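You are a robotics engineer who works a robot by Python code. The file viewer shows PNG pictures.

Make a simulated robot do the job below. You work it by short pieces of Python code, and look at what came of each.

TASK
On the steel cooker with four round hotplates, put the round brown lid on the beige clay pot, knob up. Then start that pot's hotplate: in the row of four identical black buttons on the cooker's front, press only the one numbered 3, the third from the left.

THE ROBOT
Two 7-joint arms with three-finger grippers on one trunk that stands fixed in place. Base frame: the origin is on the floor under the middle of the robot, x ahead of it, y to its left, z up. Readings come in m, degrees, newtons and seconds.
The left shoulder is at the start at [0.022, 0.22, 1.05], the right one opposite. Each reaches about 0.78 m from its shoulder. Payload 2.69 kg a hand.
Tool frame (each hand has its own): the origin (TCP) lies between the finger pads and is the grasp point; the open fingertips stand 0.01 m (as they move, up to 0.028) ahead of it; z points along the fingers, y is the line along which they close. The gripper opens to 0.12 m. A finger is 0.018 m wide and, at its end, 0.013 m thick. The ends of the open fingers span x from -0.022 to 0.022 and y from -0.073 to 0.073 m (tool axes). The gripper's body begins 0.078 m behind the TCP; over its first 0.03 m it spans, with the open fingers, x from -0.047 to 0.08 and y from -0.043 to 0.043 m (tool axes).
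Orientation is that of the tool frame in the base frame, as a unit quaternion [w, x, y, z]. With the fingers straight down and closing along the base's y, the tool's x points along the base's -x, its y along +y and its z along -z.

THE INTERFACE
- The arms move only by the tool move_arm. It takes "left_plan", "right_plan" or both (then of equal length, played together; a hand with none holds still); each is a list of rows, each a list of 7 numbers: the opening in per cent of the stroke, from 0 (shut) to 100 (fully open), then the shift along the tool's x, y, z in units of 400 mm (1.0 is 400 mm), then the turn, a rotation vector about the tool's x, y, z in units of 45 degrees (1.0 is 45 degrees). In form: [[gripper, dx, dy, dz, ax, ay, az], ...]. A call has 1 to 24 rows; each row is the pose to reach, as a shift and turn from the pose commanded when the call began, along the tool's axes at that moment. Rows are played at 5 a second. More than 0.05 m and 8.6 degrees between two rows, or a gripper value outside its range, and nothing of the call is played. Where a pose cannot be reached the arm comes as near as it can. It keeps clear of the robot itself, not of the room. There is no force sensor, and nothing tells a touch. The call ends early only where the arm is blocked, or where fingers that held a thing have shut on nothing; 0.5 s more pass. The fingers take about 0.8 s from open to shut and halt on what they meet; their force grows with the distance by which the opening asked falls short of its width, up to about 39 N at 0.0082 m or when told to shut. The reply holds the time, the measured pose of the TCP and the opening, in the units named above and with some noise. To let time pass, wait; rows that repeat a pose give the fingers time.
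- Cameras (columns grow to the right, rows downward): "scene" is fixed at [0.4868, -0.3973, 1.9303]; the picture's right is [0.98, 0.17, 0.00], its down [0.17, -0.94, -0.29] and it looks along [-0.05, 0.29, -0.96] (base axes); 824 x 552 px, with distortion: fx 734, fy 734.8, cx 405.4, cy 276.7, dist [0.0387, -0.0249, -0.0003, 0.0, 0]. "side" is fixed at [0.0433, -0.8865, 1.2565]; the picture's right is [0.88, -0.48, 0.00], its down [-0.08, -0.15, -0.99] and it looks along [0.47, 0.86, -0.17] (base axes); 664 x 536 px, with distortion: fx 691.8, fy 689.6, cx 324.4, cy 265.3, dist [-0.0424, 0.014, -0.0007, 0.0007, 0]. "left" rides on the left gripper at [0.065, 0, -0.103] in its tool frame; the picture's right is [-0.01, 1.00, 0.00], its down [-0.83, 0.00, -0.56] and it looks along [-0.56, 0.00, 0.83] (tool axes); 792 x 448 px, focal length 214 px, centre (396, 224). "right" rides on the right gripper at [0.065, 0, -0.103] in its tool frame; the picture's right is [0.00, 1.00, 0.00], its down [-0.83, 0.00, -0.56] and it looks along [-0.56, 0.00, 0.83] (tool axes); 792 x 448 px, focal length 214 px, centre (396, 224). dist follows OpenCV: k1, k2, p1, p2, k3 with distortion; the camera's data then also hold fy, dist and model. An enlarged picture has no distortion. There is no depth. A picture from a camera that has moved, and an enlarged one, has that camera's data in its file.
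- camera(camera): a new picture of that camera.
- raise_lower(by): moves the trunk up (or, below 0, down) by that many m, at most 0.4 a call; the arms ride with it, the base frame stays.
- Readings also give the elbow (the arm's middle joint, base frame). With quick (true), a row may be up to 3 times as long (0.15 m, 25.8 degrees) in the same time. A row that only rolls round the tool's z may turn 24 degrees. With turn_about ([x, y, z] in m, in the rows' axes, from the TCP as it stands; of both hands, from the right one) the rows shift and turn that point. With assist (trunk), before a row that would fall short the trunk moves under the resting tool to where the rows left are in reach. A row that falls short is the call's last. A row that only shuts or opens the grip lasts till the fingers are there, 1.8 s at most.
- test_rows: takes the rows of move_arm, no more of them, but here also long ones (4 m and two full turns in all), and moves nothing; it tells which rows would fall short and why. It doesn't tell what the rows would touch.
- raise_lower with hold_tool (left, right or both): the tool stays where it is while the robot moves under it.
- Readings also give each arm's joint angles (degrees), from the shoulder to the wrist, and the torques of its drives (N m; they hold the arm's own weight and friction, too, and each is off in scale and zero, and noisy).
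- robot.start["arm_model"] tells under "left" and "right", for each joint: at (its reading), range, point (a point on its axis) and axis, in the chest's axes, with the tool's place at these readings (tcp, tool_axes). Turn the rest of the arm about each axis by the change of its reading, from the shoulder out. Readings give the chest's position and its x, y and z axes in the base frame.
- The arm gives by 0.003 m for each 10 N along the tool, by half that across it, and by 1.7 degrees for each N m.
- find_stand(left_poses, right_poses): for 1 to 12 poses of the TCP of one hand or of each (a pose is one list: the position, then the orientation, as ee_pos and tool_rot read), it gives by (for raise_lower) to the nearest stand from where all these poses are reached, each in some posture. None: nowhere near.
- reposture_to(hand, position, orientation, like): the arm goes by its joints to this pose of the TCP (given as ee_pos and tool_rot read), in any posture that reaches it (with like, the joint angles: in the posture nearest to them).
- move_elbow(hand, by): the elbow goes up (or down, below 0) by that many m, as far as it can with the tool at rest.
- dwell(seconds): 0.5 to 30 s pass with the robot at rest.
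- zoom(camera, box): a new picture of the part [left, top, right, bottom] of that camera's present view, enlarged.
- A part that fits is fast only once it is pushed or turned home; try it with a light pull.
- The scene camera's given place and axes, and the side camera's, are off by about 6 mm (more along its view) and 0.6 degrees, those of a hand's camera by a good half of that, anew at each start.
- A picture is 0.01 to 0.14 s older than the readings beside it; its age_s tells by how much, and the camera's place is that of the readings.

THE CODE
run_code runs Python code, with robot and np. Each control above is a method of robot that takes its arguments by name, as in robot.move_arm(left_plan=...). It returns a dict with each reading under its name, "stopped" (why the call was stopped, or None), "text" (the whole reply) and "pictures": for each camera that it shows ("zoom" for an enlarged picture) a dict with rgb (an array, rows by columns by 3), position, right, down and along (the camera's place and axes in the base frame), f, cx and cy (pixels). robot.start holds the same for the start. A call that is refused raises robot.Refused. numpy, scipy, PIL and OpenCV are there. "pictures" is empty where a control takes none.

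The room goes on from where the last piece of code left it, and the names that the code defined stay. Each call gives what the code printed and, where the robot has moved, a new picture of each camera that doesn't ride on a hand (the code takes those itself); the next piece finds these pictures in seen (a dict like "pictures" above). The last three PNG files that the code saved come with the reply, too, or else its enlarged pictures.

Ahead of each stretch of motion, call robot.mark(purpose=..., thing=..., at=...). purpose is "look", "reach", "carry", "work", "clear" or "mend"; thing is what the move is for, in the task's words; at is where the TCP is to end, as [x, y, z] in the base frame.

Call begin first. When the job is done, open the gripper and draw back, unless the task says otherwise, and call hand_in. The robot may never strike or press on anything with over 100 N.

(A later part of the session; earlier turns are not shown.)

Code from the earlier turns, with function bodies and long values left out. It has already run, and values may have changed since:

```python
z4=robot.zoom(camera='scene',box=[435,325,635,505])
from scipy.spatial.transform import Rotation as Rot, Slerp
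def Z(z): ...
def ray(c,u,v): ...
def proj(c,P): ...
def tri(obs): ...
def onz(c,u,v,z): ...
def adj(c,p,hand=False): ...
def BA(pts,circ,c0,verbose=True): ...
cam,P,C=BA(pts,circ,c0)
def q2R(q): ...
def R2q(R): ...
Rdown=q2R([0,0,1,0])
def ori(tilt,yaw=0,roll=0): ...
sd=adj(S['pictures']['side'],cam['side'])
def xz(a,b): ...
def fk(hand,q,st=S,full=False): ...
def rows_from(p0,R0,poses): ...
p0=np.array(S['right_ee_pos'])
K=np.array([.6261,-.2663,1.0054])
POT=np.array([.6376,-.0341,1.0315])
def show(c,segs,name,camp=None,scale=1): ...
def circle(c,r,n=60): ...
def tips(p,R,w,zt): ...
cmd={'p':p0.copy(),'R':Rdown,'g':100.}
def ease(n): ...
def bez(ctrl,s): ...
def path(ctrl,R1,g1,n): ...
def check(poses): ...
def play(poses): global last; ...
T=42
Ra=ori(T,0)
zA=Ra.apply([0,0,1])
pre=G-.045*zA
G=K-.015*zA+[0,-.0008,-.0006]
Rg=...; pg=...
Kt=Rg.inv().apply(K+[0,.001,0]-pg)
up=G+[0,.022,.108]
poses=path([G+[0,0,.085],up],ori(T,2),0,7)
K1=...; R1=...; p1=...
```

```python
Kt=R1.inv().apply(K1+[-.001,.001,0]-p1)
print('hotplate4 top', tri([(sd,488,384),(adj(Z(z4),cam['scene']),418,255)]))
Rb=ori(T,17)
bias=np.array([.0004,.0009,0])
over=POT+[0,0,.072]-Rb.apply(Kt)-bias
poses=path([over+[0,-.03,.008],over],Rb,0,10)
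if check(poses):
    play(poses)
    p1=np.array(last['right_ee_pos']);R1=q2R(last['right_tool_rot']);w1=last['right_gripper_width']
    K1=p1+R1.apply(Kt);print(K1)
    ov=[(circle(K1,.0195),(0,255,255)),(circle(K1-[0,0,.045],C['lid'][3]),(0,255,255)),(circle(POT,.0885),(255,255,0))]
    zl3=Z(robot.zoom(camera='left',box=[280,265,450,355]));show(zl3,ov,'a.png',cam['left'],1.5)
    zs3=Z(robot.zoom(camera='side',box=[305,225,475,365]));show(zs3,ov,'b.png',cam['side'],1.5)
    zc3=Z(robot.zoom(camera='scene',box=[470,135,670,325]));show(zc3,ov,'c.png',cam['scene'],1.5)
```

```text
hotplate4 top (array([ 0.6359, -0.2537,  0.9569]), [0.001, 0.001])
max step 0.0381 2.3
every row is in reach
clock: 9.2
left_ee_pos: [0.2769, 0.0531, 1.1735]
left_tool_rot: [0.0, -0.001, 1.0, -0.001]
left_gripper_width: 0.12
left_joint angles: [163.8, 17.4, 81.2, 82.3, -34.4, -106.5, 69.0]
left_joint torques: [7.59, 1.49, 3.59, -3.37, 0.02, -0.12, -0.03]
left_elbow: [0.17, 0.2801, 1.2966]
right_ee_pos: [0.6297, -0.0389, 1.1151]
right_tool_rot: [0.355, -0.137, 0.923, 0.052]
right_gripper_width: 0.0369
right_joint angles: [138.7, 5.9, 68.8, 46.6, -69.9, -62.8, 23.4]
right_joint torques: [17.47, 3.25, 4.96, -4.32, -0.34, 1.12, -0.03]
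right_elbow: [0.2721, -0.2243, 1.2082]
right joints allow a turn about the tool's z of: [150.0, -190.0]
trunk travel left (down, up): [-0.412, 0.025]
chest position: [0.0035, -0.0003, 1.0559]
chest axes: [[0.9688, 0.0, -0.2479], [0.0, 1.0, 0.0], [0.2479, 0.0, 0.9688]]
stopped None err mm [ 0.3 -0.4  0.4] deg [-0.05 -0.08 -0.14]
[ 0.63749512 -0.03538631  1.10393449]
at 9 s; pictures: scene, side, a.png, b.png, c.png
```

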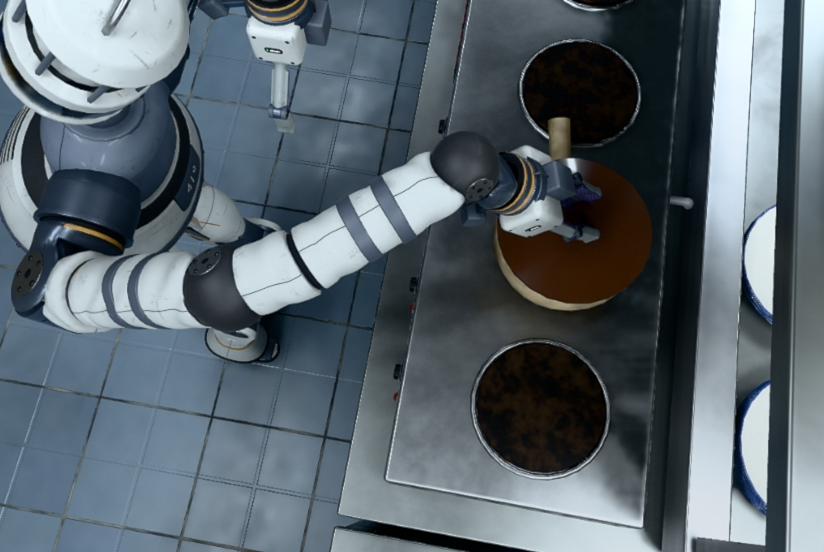

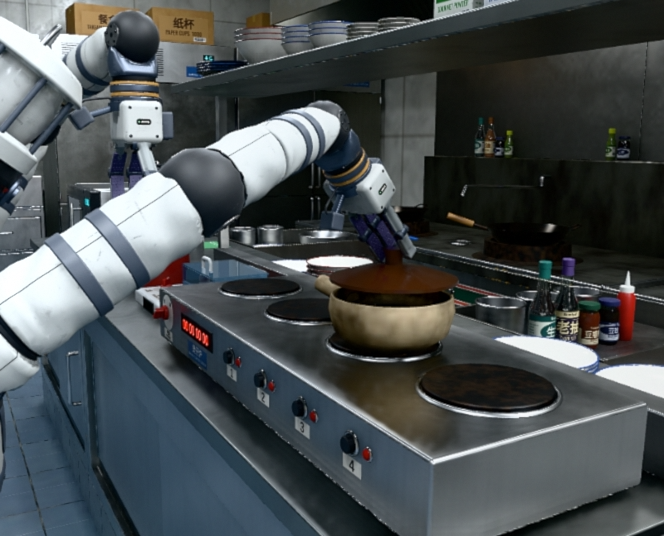

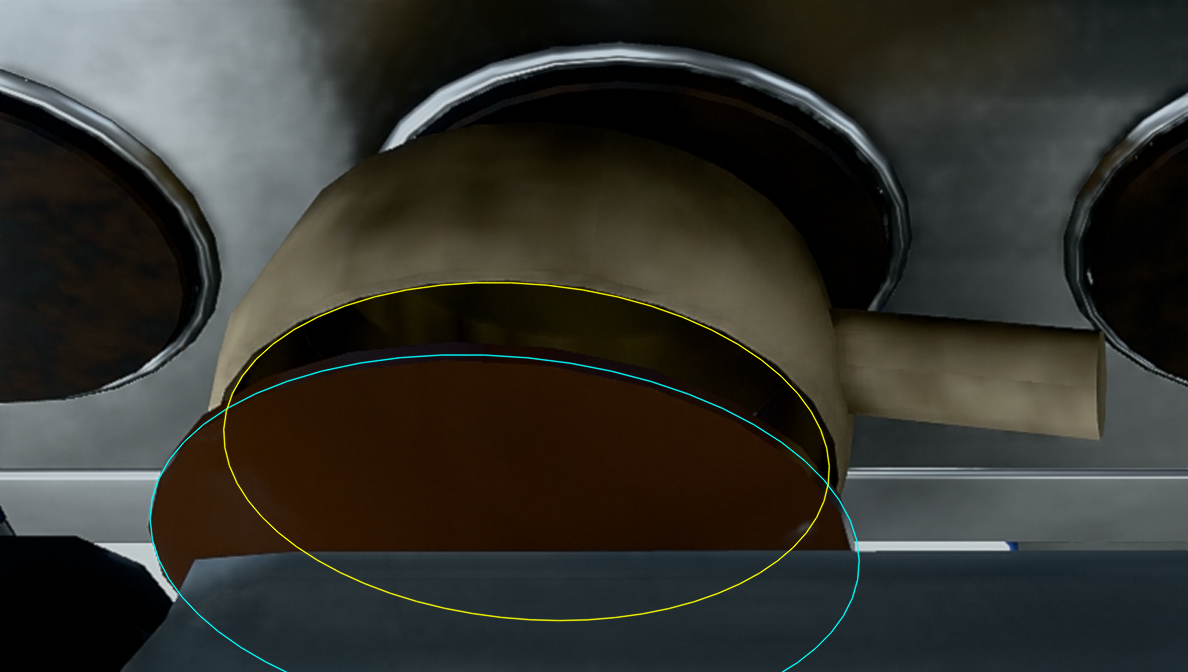

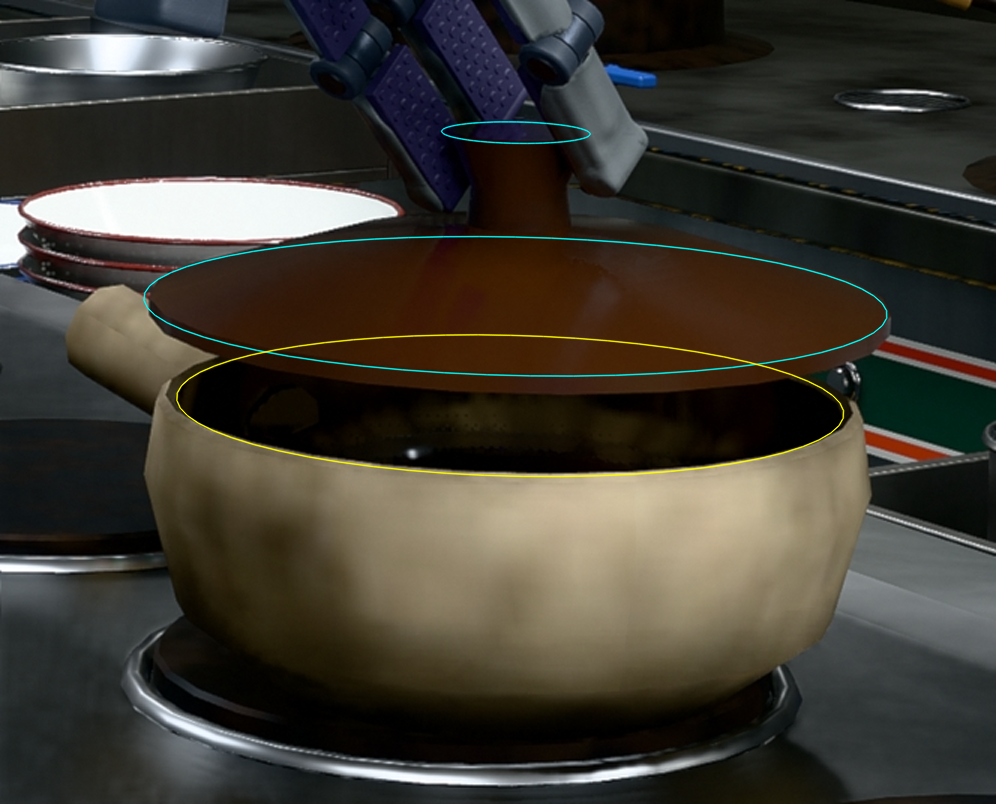

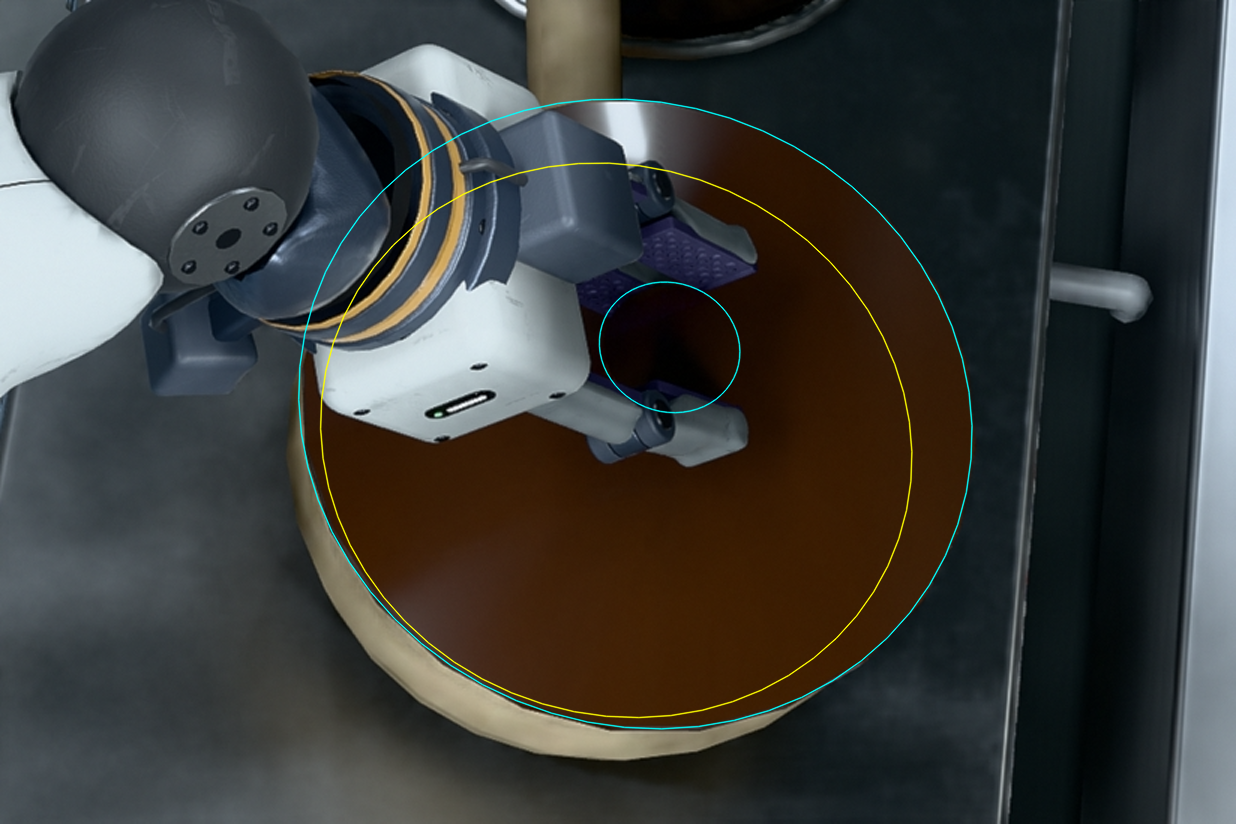

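```python
down=cmd['p']+[-.0004,.0018,-.0242]
poses=path([cmd['p']+[-.0004,.0018,-.008],down],Rb,0,6)
if check(poses):
    robot.mark(purpose='carry',thing='round brown lid',at=[float(v) for v in down])
    play(poses)
    p1=np.array(last['right_ee_pos']);R1=q2R(last['right_tool_rot']);w1=last['right_gripper_width']
    K1=p1+R1.apply(Kt);print(K1)
    ov=[(circle(POT+[0,0,.0045],C['lid'][3]),(0,255,255))]
    zl3=Z(robot.zoom(camera='left',box=[280,265,450,355]));show(zl3,ov,'a.png',cam['left'],1.5)
    zs3=Z(robot.zoom(camera='side',box=[305,225,475,365]));show(zs3,ov,'b.png',cam['side'],1.5)
    zc3=Z(robot.zoom(camera='scene',box=[470,135,670,325]));show(zc3,ov,'c.png',cam['scene'],1.5)
```

```text
max step 0.0066 0.0
every row is in reach
clock: 10.5
left_ee_pos: [0.2768, 0.0532, 1.1736]
left_tool_rot: [0.001, -0.001, 1.0, -0.001]
left_gripper_width: 0.12
left_joint angles: [163.8, 17.4, 81.2, 82.3, -34.4, -106.5, 69.0]
left_joint torques: [7.34, 1.29, 3.21, -3.05, 0.0, -0.1, -0.05]
left_elbow: [0.17, 0.2801, 1.2966]
right_ee_pos: [0.6288, -0.0364, 1.0909]
right_tool_rot: [0.355, -0.137, 0.923, 0.051]
right_gripper_width: 0.0369
right_joint angles: [138.1, 7.4, 66.6, 52.2, -71.3, -59.0, 27.3]
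right_joint torques: [15.49, 3.29, 4.58, -3.94, -0.26, 0.95, 0.06]
right_elbow: [0.2712, -0.2325, 1.2031]
right joints allow a turn about the tool's z of: [150.0, -200.0]
trunk travel left (down, up): [-0.412, 0.025]
chest position: [0.0033, -0.0002, 1.056]
chest axes: [[0.9689, 0.0, -0.2475], [0.0, 1.0, -0.0001], [0.2475, 0.0001, 0.9689]]
stopped None err mm [-0.2  0.3  0.4] deg [-0.16 -0.1  -0.18]
[ 0.63660067 -0.03291248  1.07973016]
at 11 s; pictures: scene, side, a.png, b.png, c.png
```

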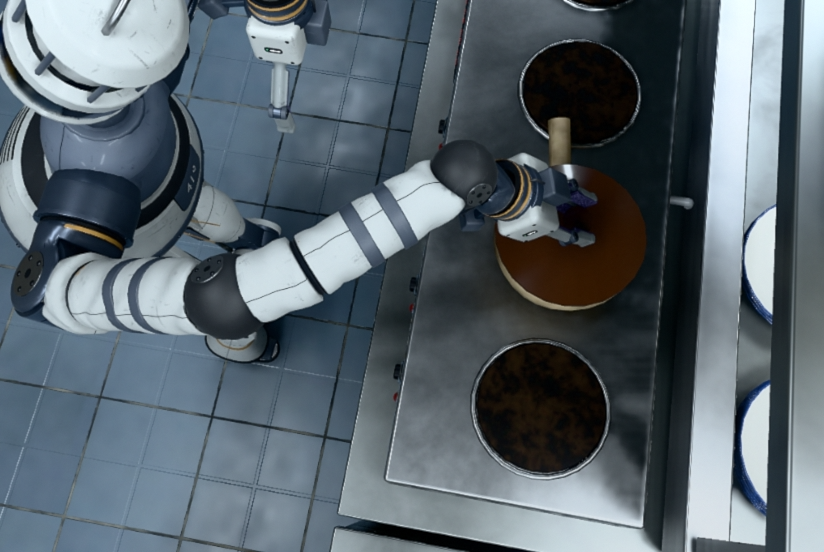

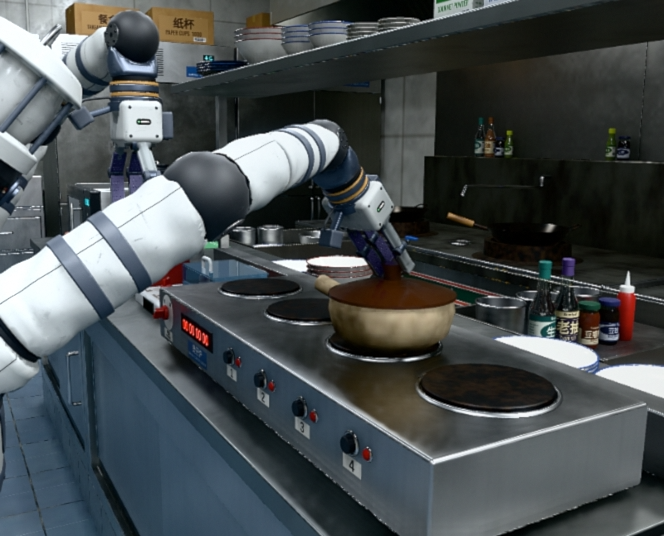

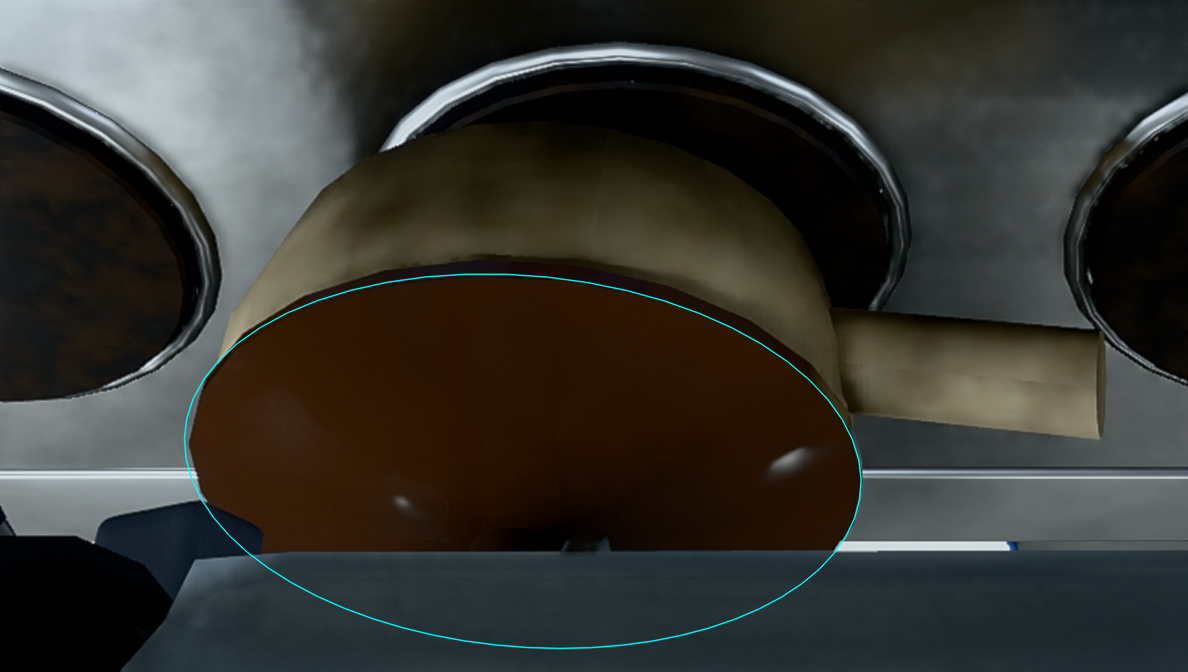

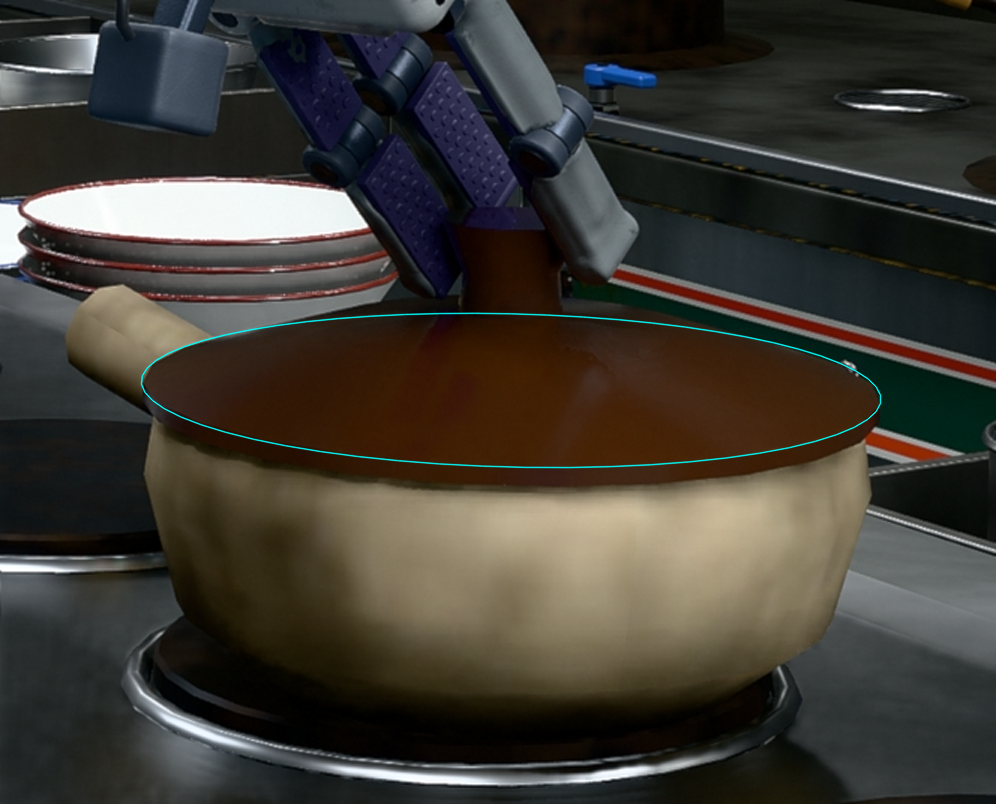

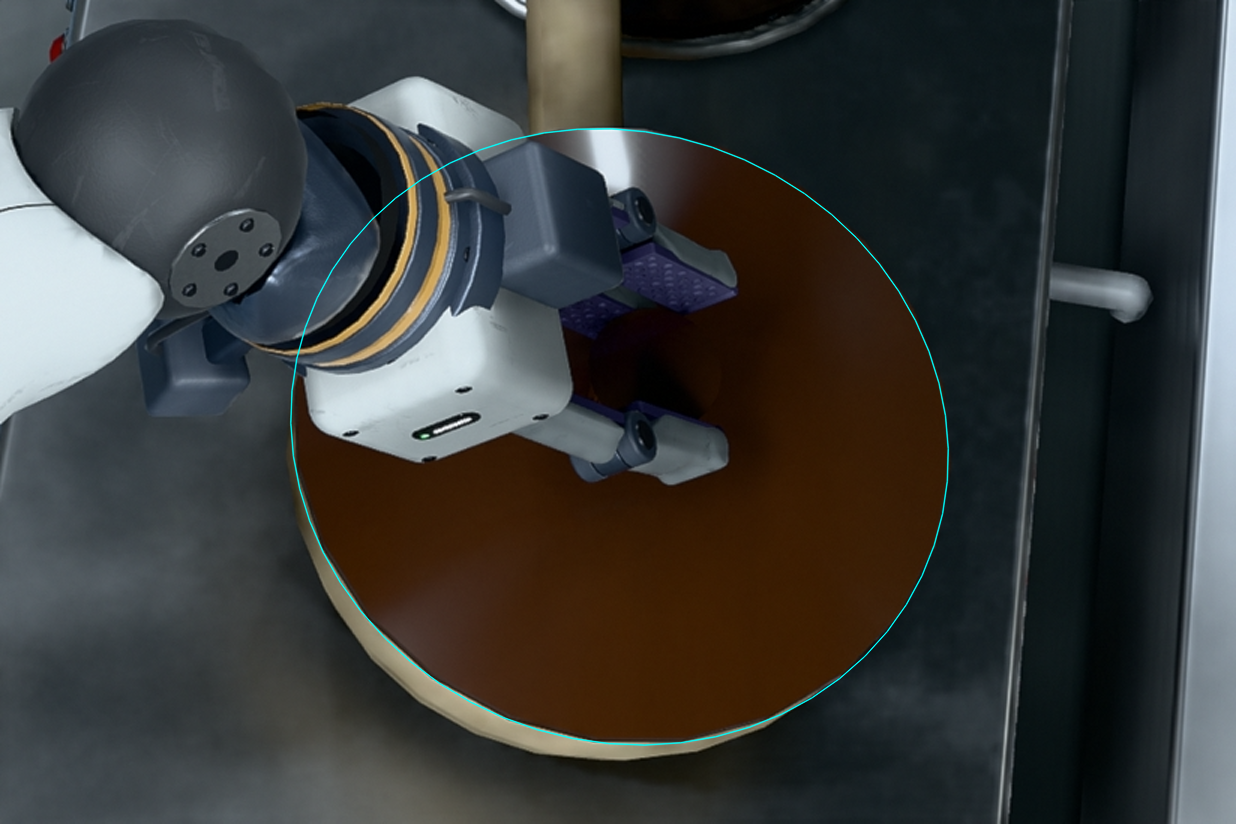

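```python
B3=P['b3'].copy()
corner=np.array([-.021,.006,.0255])
zB=Rb.apply([0,0,1])
def plan_press(t,yaw,n=16):
    Rc=ori(t,yaw); touch=B3-Rc.apply(corner); prep=touch-[.02,0,0]
    a=cmd['p']
    ctrl=[a,a-.10*zB,np.array([.42,-.115,1.12]),prep+[-.05,0,.01],prep]
    sl=Slerp([0,1],Rot.concatenate([cmd['R'],Rc]))
    out=[]
    for s in ease(n):
        g=52*float(np.clip((.85-s)/.6,0,1))
        out.append((g,bez(ctrl,s),sl(float(np.clip((s-.25)/.75,0,1)))))
    return out,touch,Rc
for t,yaw in((42,0),(42,8),(48,0),(55,0),(36,0)):
    ps,touch,Rc=plan_press(t,yaw);print(t,yaw,touch.round(4))
    check(ps+[(0,touch+[.008,0,0],Rc),(0,touch+[-.03,0,.0],Rc)])
ps,touch,Rc=plan_press(42,0)
for g,p,R in ps: print(round(g),p.round(3),'corner',(p+R.apply(corner)).round(3),'low',(p+R.apply([.022,0,.028])).round(3),'cam',(p+R.apply([.085,0,-.09])).round(3),'wrist',(p+R.apply([0,0,-.22])).round(3))
```

```text
42 0 [ 0.4073 -0.1056  0.9116]
max step 0.0475 2.2
every row is in reach
42 8 [ 0.4084 -0.1101  0.9116]
max step 0.0475 1.2
every row is in reach
48 0 [ 0.4069 -0.1056  0.9082]
max step 0.0479 2.3
right hand would fall short: row 12, 13, 18 (row 12: joint 4 at its end (1 is at the shoulder); short by 0.018 m and 1.0 degrees; the last pose is in reach with the trunk moved by -0.15 m; with assist the robot looks for a place from which the rows are in reach)
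55 0 [ 0.407  -0.1056  0.9041]
max step 0.0484 2.8
right hand would fall short: row 11, 12, 13, 14, 15, 16, 18 (row 11: joint 4 at its end (1 is at the shoulder); short by 0.019 m and 1.0 degrees; no clear posture reaches the last pose from here; it does with the tool turned by [-9.0, 0.0, -12.0] degrees about the base axes; with assist the robot looks for a place from which the rows are in reach)
36 0 [ 0.4079 -0.1056  0.915 ]
max step 0.047 2.3
every row is in reach
52 [ 0.627 -0.038  1.093] corner [ 0.656 -0.022  1.088] low [ 0.629 -0.037  1.058] cam [ 0.509 -0.074  1.103] wrist [ 0.486 -0.081  1.257]
52 [ 0.619 -0.04   1.101] corner [ 0.648 -0.025  1.096] low [ 0.621 -0.039  1.065] cam [ 0.501 -0.076  1.111] wrist [ 0.478 -0.083  1.264]
52 [ 0.604 -0.045  1.11 ] corner [ 0.634 -0.029  1.105] low [ 0.607 -0.044  1.075] cam [ 0.486 -0.081  1.12 ] wrist [ 0.464 -0.088  1.274]
52 [ 0.583 -0.052  1.118] corner [ 0.612 -0.037  1.114] low [ 0.585 -0.051  1.083] cam [ 0.465 -0.088  1.128] wrist [ 0.442 -0.095  1.282]
52 [ 0.554 -0.061  1.121] corner [ 0.584 -0.046  1.116] low [ 0.557 -0.061  1.085] cam [ 0.436 -0.098  1.131] wrist [ 0.413 -0.105  1.284]
47 [ 0.52  -0.072  1.114] corner [ 0.55  -0.058  1.109] low [ 0.522 -0.072  1.078] cam [ 0.401 -0.106  1.124] wrist [ 0.378 -0.112  1.277]
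39 [ 0.483 -0.083  1.095] corner [ 0.513 -0.07   1.09 ] low [ 0.485 -0.083  1.06 ] cam [ 0.363 -0.112  1.105] wrist [ 0.34  -0.118  1.259]
30 [ 0.447 -0.092  1.067] corner [ 0.477 -0.08   1.062] low [ 0.449 -0.092  1.031] cam [ 0.326 -0.117  1.077] wrist [ 0.302 -0.121  1.23 ]
22 [ 0.415 -0.099  1.032] corner [ 0.447 -0.088  1.027] low [ 0.418 -0.099  0.996] cam [ 0.294 -0.119  1.042] wrist [ 0.27  -0.123  1.195]
14 [ 0.392 -0.104  0.995] corner [ 0.424 -0.094  0.99 ] low [ 0.395 -0.103  0.959] cam [ 0.27  -0.119  1.005] wrist [ 0.246 -0.121  1.158]
6 [ 0.379 -0.105  0.962] corner [ 0.411 -0.097  0.957] low [ 0.381 -0.105  0.927] cam [ 0.256 -0.116  0.972] wrist [ 0.232 -0.118  1.126]
0 [ 0.374 -0.106  0.938] corner [ 0.406 -0.098  0.933] low [ 0.377 -0.106  0.902] cam [ 0.251 -0.113  0.948] wrist [ 0.227 -0.114  1.101]
0 [ 0.376 -0.106  0.922] corner [ 0.408 -0.099  0.917] low [ 0.378 -0.106  0.887] cam [ 0.253 -0.11   0.932] wrist [ 0.229 -0.111  1.086]
0 [ 0.381 -0.106  0.915] corner [ 0.413 -0.099  0.91 ] low [ 0.383 -0.106  0.879] cam [ 0.257 -0.107  0.925] wrist [ 0.234 -0.108  1.078]
0 [ 0.385 -0.106  0.912] corner [ 0.418 -0.099  0.907] low [ 0.388 -0.106  0.877] cam [ 0.262 -0.106  0.922] wrist [ 0.238 -0.106  1.076]
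0 [ 0.387 -0.106  0.912] corner [ 0.42  -0.1    0.907] low [ 0.39  -0.106  0.876] cam [ 0.264 -0.106  0.922] wrist [ 0.24  -0.106  1.075]
at 11 s; pictures: scene, side
```

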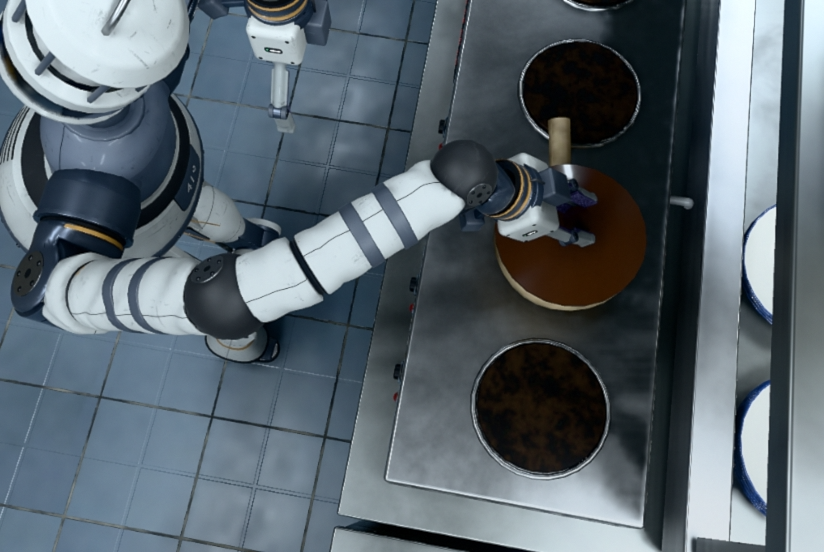

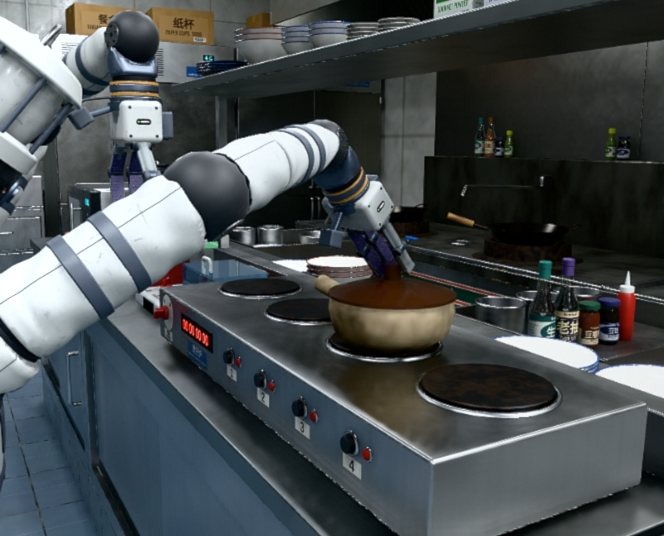

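```python
back=cmd['p']-.05*zB+[-.012,-.004,0]
robot.mark(purpose='clear',thing='round brown lid',at=[float(v) for v in back])
cmd['g']=54.
poses=[(54,cmd['p'].copy(),Rb)]+path([cmd['p']-.035*zB,back],Rb,54,4)
if check(poses):
    play(poses)
    ov=[(circle(POT+[0,0,.0045],C['lid'][3]),(0,255,255)),(circle(POT+[0,0,.049],.0195),(0,255,255))]
    zs3=Z(robot.zoom(camera='side',box=[305,225,475,365]));show(zs3,ov,'b.png',cam['side'],1.5)
    zc3=Z(robot.zoom(camera='scene',box=[470,135,670,325]));show(zc3,ov,'c.png',cam['scene'],1.5)
```

```text
max step 0.0222 0.0
every row is in reach
clock: 12.5
left_ee_pos: [0.2768, 0.0531, 1.1734]
left_tool_rot: [0.0, -0.001, 1.0, -0.001]
left_gripper_width: 0.12
left_joint angles: [163.8, 17.4, 81.2, 82.3, -34.4, -106.5, 69.0]
left_joint torques: [7.9, 1.4, 3.24, -3.17, 0.0, -0.2, -0.02]
left_elbow: [0.17, 0.2801, 1.2966]
right_ee_pos: [0.5841, -0.0495, 1.1281]
right_tool_rot: [0.356, -0.138, 0.923, 0.051]
right_gripper_width: 0.0643
right_joint angles: [145.7, 14.6, 68.0, 66.0, -72.3, -62.0, 33.5]
right_joint torques: [13.87, 1.61, 5.45, -4.26, -0.34, 0.7, -0.03]
right_elbow: [0.2448, -0.268, 1.2315]
right joints allow a turn about the tool's z of: [180.0, -200.0]
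trunk travel left (down, up): [-0.412, 0.025]
chest position: [0.0033, -0.0003, 1.0559]
chest axes: [[0.9689, 0.0, -0.2476], [0.0, 1.0, 0.0], [0.2476, 0.0, 0.9689]]
stopped None err mm [-0.9  1.   0.5] deg [-0.18 -0.21 -0.08]
at 12 s; pictures: scene, side, b.png, c.png
```

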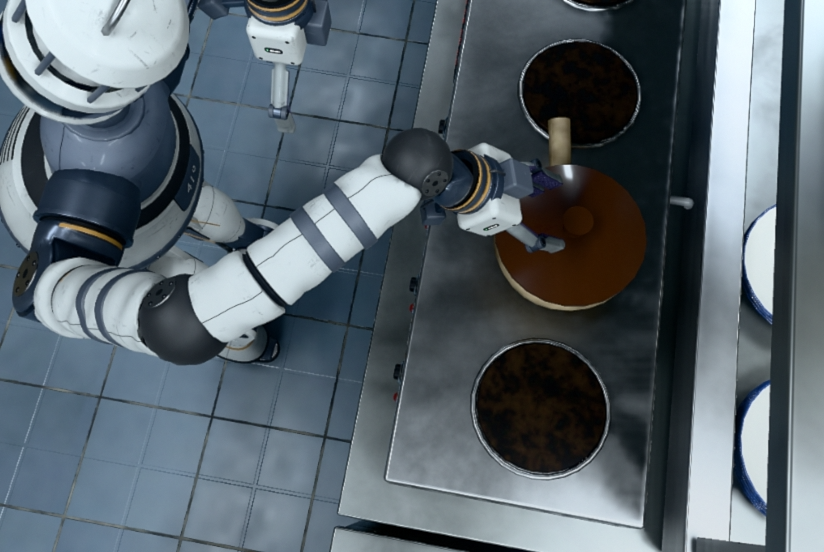

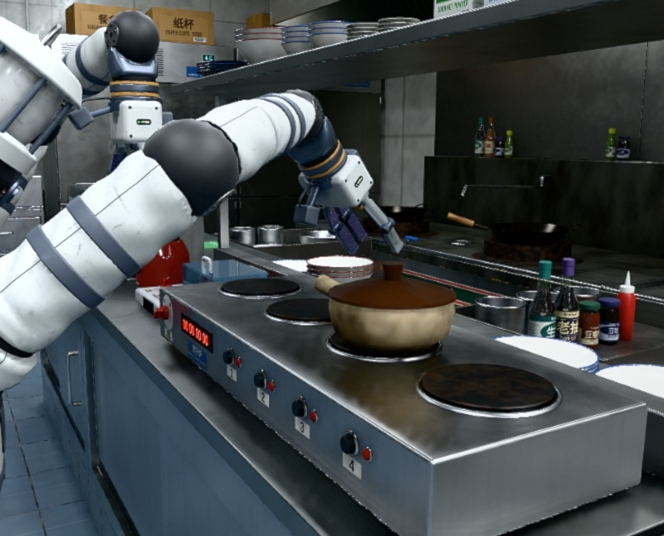

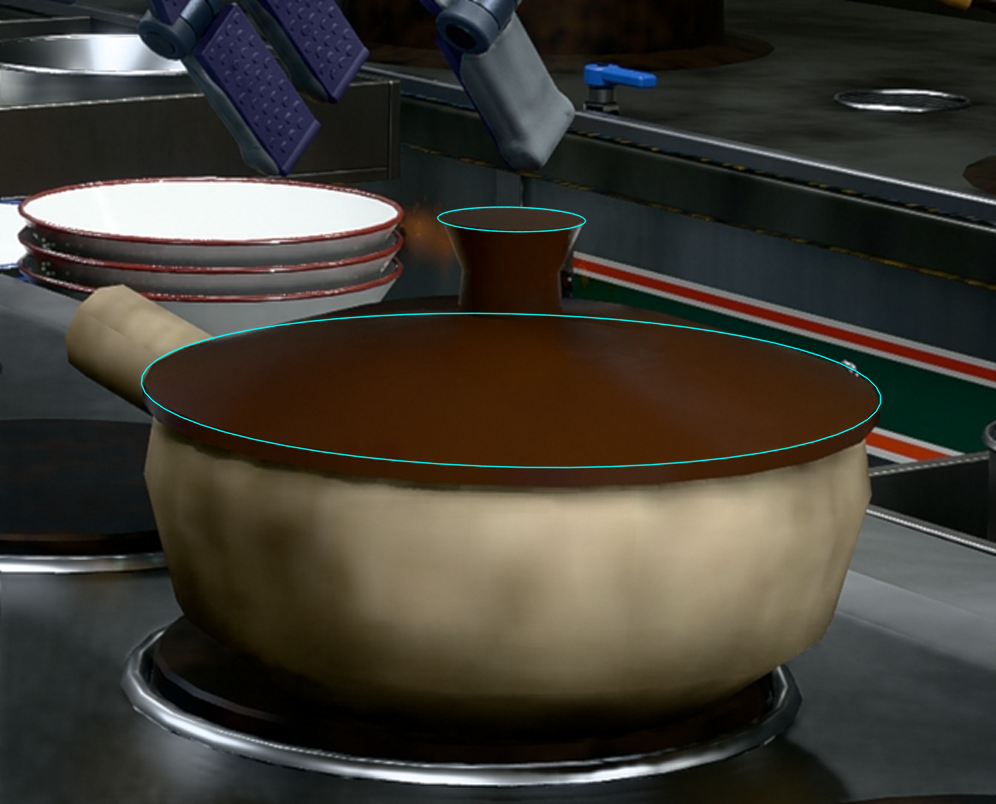

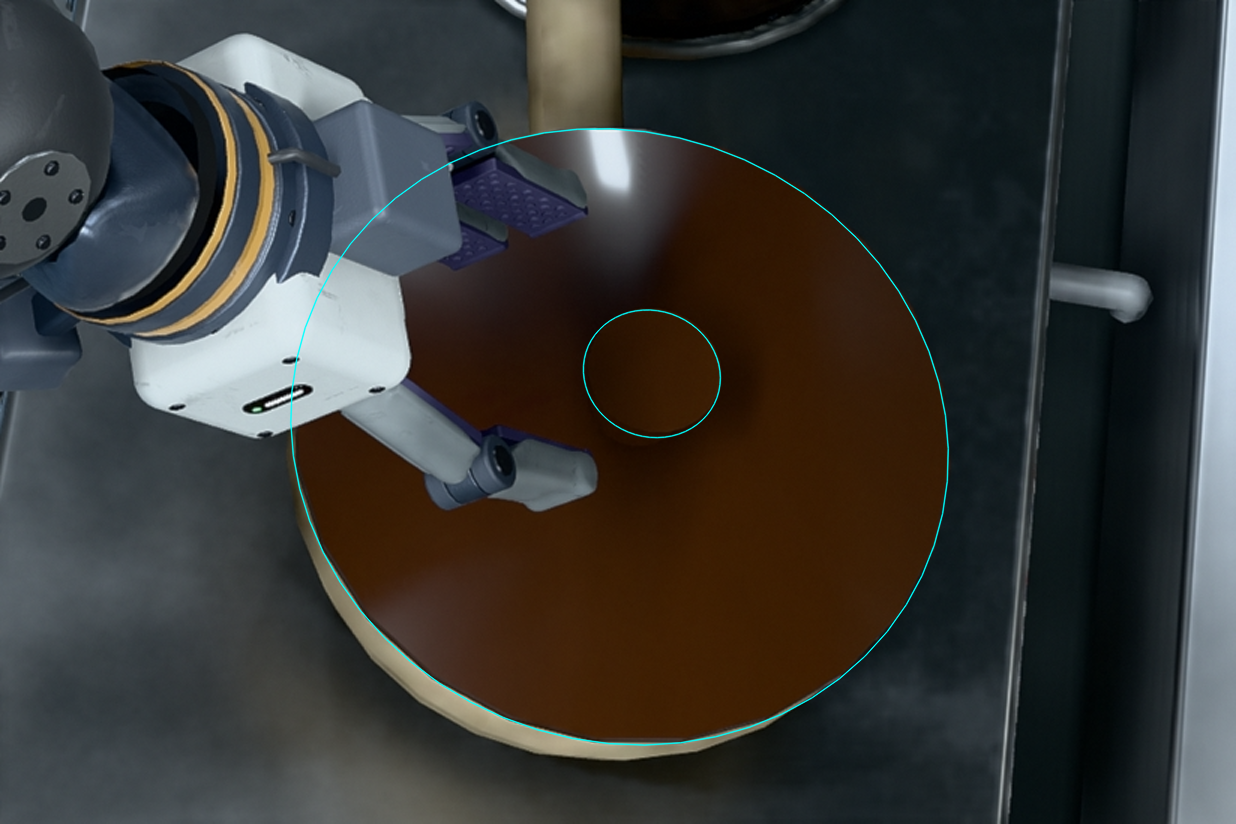

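```python
Rc=ori(42,0);touch=B3-Rc.apply(corner);prep=touch-[.018,0,0]
n=13
poses=path([np.array([.45,-.10,1.125]),np.array([.385,-.108,1.04]),prep+[-.018,0,.02],prep],Rc,0,n)
poses=[(54*float(np.clip(1-s/.75,0,1)),p,R) for (g,p,R),s in zip(poses,ease(n))]
for g,p,R in poses: print(round(g),p.round(3),'corner',(p+R.apply(corner)).round(3),'low',(p+R.apply([.022,0,.028])).round(3))
def circx(c,r,n=40):
    t=np.linspace(0,2*np.pi,n);return np.stack([c[0]+0*t,c[1]+r*np.cos(t),c[2]+r*np.sin(t)],1)
def look_btn(overlay=True):
    global zr4,zs4,zc4
    p1=np.array(last['right_ee_pos']);R1=q2R(last['right_tool_rot']);w1=last['right_gripper_width']
    ov=tips(p1,R1,w1,.0255)+[(circx(B3,.011),(0,255,255)),([B3],(0,255,255)),([p1+R1.apply(corner)],(255,0,255))] if overlay else []
    zr4=Z(robot.zoom(camera='right',box=[320,160,490,270]));show(zr4,ov,'a.png',cam['right'],1.5)
    zs4=Z(robot.zoom(camera='side',box=[230,360,342,455]));show(zs4,ov,'b.png',cam['side'],1.5)
    zc4=Z(robot.zoom(camera='scene',box=[335,240,473,332]));show(zc4,ov,'c.png',cam['scene'],1.5)
if check(poses):
    robot.mark(purpose='reach',thing='black button numbered 3',at=[float(v) for v in touch])
    play(poses)
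    look_btn()
```

```text
53 [ 0.577 -0.053  1.127] corner [ 0.607 -0.038  1.122] low [ 0.58  -0.053  1.092]
50 [ 0.555 -0.061  1.125] corner [ 0.585 -0.046  1.121] low [ 0.558 -0.06   1.09 ]
45 [ 0.524 -0.072  1.119] corner [ 0.554 -0.058  1.114] low [ 0.526 -0.071  1.083]
38 [ 0.487 -0.083  1.105] corner [ 0.518 -0.069  1.1  ] low [ 0.49  -0.082  1.069]
31 [ 0.452 -0.092  1.081] corner [ 0.483 -0.08   1.076] low [ 0.454 -0.092  1.046]
22 [ 0.422 -0.099  1.049] corner [ 0.454 -0.088  1.045] low [ 0.425 -0.099  1.014]
14 [ 0.401 -0.103  1.013] corner [ 0.433 -0.093  1.008] low [ 0.403 -0.103  0.978]
5 [ 0.388 -0.105  0.978] corner [ 0.42  -0.096  0.973] low [ 0.391 -0.105  0.943]
0 [ 0.383 -0.106  0.949] corner [ 0.416 -0.098  0.944] low [ 0.386 -0.106  0.914]
0 [ 0.383 -0.106  0.929] corner [ 0.416 -0.098  0.924] low [ 0.386 -0.106  0.894]
0 [ 0.386 -0.106  0.918] corner [ 0.418 -0.099  0.913] low [ 0.388 -0.106  0.882]
0 [ 0.388 -0.106  0.913] corner [ 0.421 -0.099  0.908] low [ 0.391 -0.106  0.877]
0 [ 0.389 -0.106  0.912] corner [ 0.422 -0.1    0.907] low [ 0.392 -0.106  0.876]
max step 0.044 2.0
every row is in reach
clock: 15.3
left_ee_pos: [0.2766, 0.053, 1.1735]
left_tool_rot: [0.001, -0.001, 1.0, 0.0]
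left_gripper_width: 0.12
left_joint angles: [163.9, 17.3, 81.2, 82.2, -34.4, -106.5, 69.0]
left_joint torques: [7.41, 2.11, 3.33, -3.05, -0.03, -0.13, -0.04]
left_elbow: [0.17, 0.2801, 1.2966]
right_ee_pos: [0.3885, -0.1052, 0.9113]
right_tool_rot: [0.36, -0.001, 0.933, 0.001]
right_gripper_width: 0.0
right_joint angles: [141.6, 30.2, 59.8, 139.5, -118.6, -73.0, 114.8]
right_joint torques: [9.92, 1.15, 5.17, -2.24, -0.76, -0.41, -0.02]
right_elbow: [0.2416, -0.3478, 1.1975]
right joints allow a turn about the tool's z of: [80.0, -310.0]
trunk travel left (down, up): [-0.412, 0.025]
chest position: [0.0033, -0.0003, 1.0558]
chest axes: [[0.9687, 0.0, -0.2482], [0.0, 1.0, 0.0], [0.2482, 0.0, 0.9687]]
stopped None err mm [-0.8  0.4 -0.3] deg [ 0.07 -0.2   0.15]
at 15 s; pictures: scene, side, a.png, b.png, c.png
```

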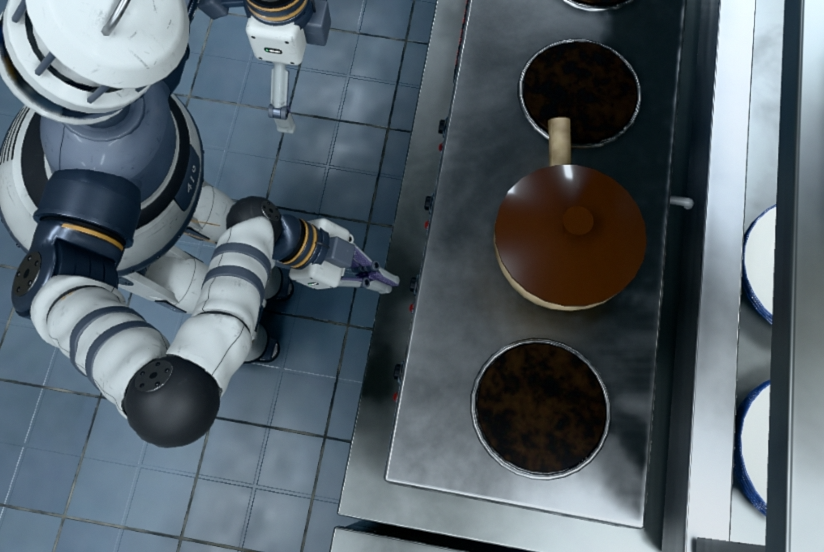

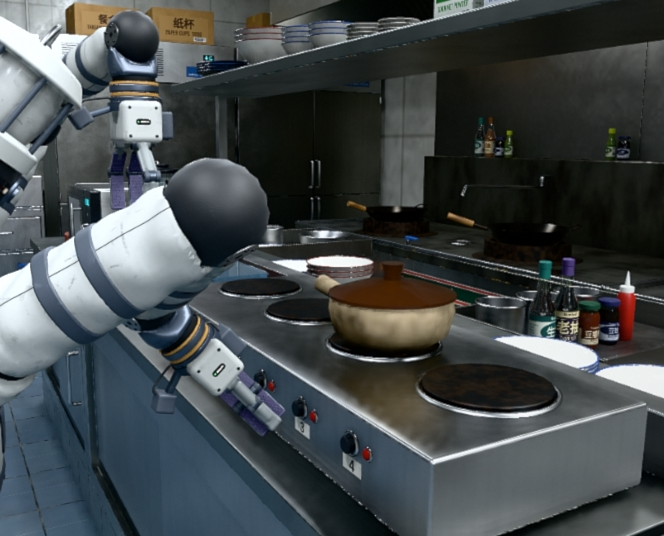

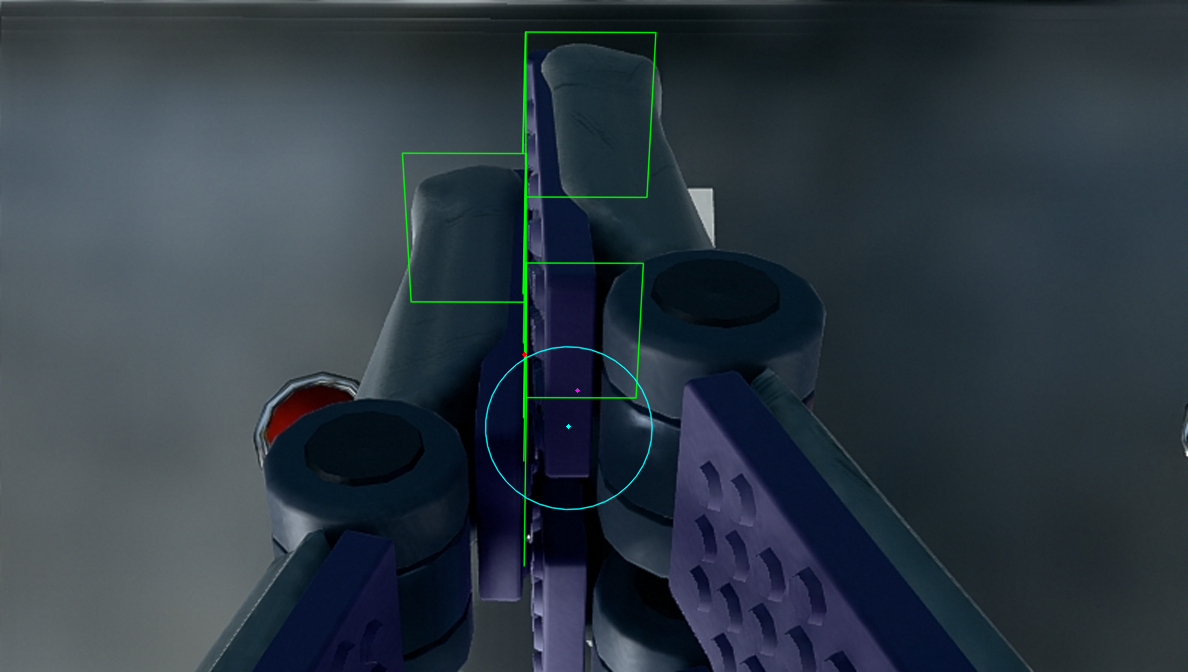

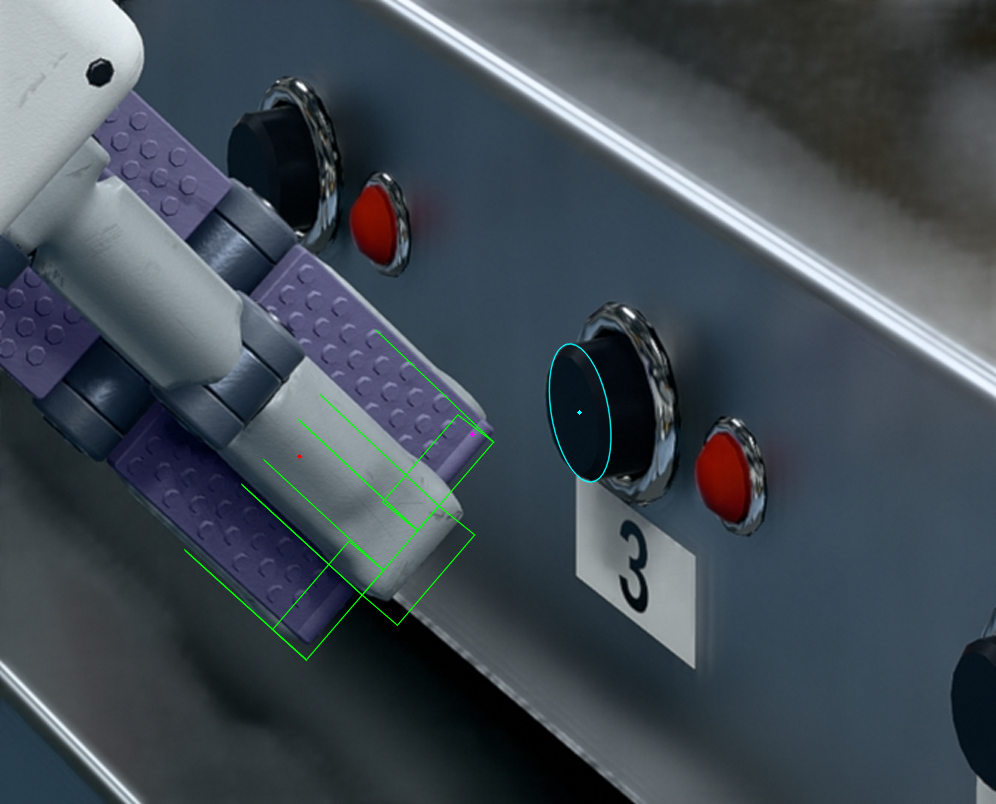

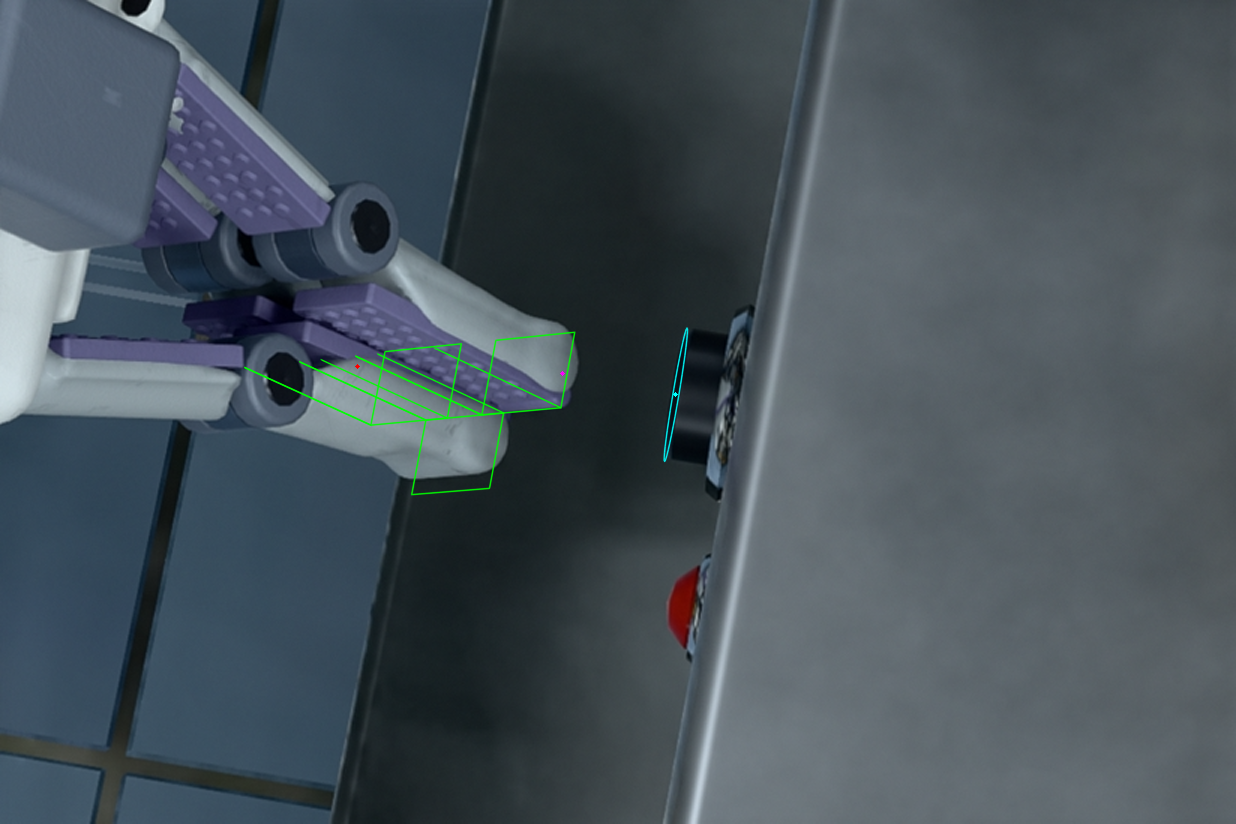

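```python
zs_before=zs4
push=cmd['p']+[.0228,-.0005,-.0005]
poses=path([push],Rc,0,6)
if check(poses):
    robot.mark(purpose='work',thing='black button numbered 3',at=[float(v) for v in push])
    play(poses)
    look_btn(False)
```

```text
max step 0.0057 0.0
every row is in reach
clock: 16.9
left_ee_pos: [0.2762, 0.0531, 1.1736]
left_tool_rot: [0.001, -0.001, 1.0, -0.001]
left_gripper_width: 0.12
left_joint angles: [163.9, 17.4, 81.2, 82.2, -34.4, -106.5, 69.0]
left_joint torques: [7.41, 1.84, 3.01, -3.21, -0.03, -0.15, 0.02]
left_elbow: [0.17, 0.2801, 1.2966]
right_ee_pos: [0.4103, -0.1056, 0.9112]
right_tool_rot: [0.359, -0.002, 0.933, 0.0]
right_gripper_width: 0.0
right_joint angles: [140.9, 30.4, 58.7, 135.0, -118.8, -70.4, 110.9]
right_joint torques: [11.45, 0.64, 5.85, -4.1, -1.62, -0.67, 0.02]
right_elbow: [0.2407, -0.3466, 1.1969]
right joints allow a turn about the tool's z of: [90.0, -310.0]
trunk travel left (down, up): [-0.412, 0.025]
chest position: [0.0027, 0.0005, 1.0552]
chest axes: [[0.9688, 0.0, -0.2479], [0.0, 1.0, 0.0], [0.2479, 0.0, 0.9688]]
stopped None err mm [-1.8  0.5  0.1] deg [-0.08 -0.09  0.21]
at 17 s; pictures: scene, side, a.png, b.png, c.png
```

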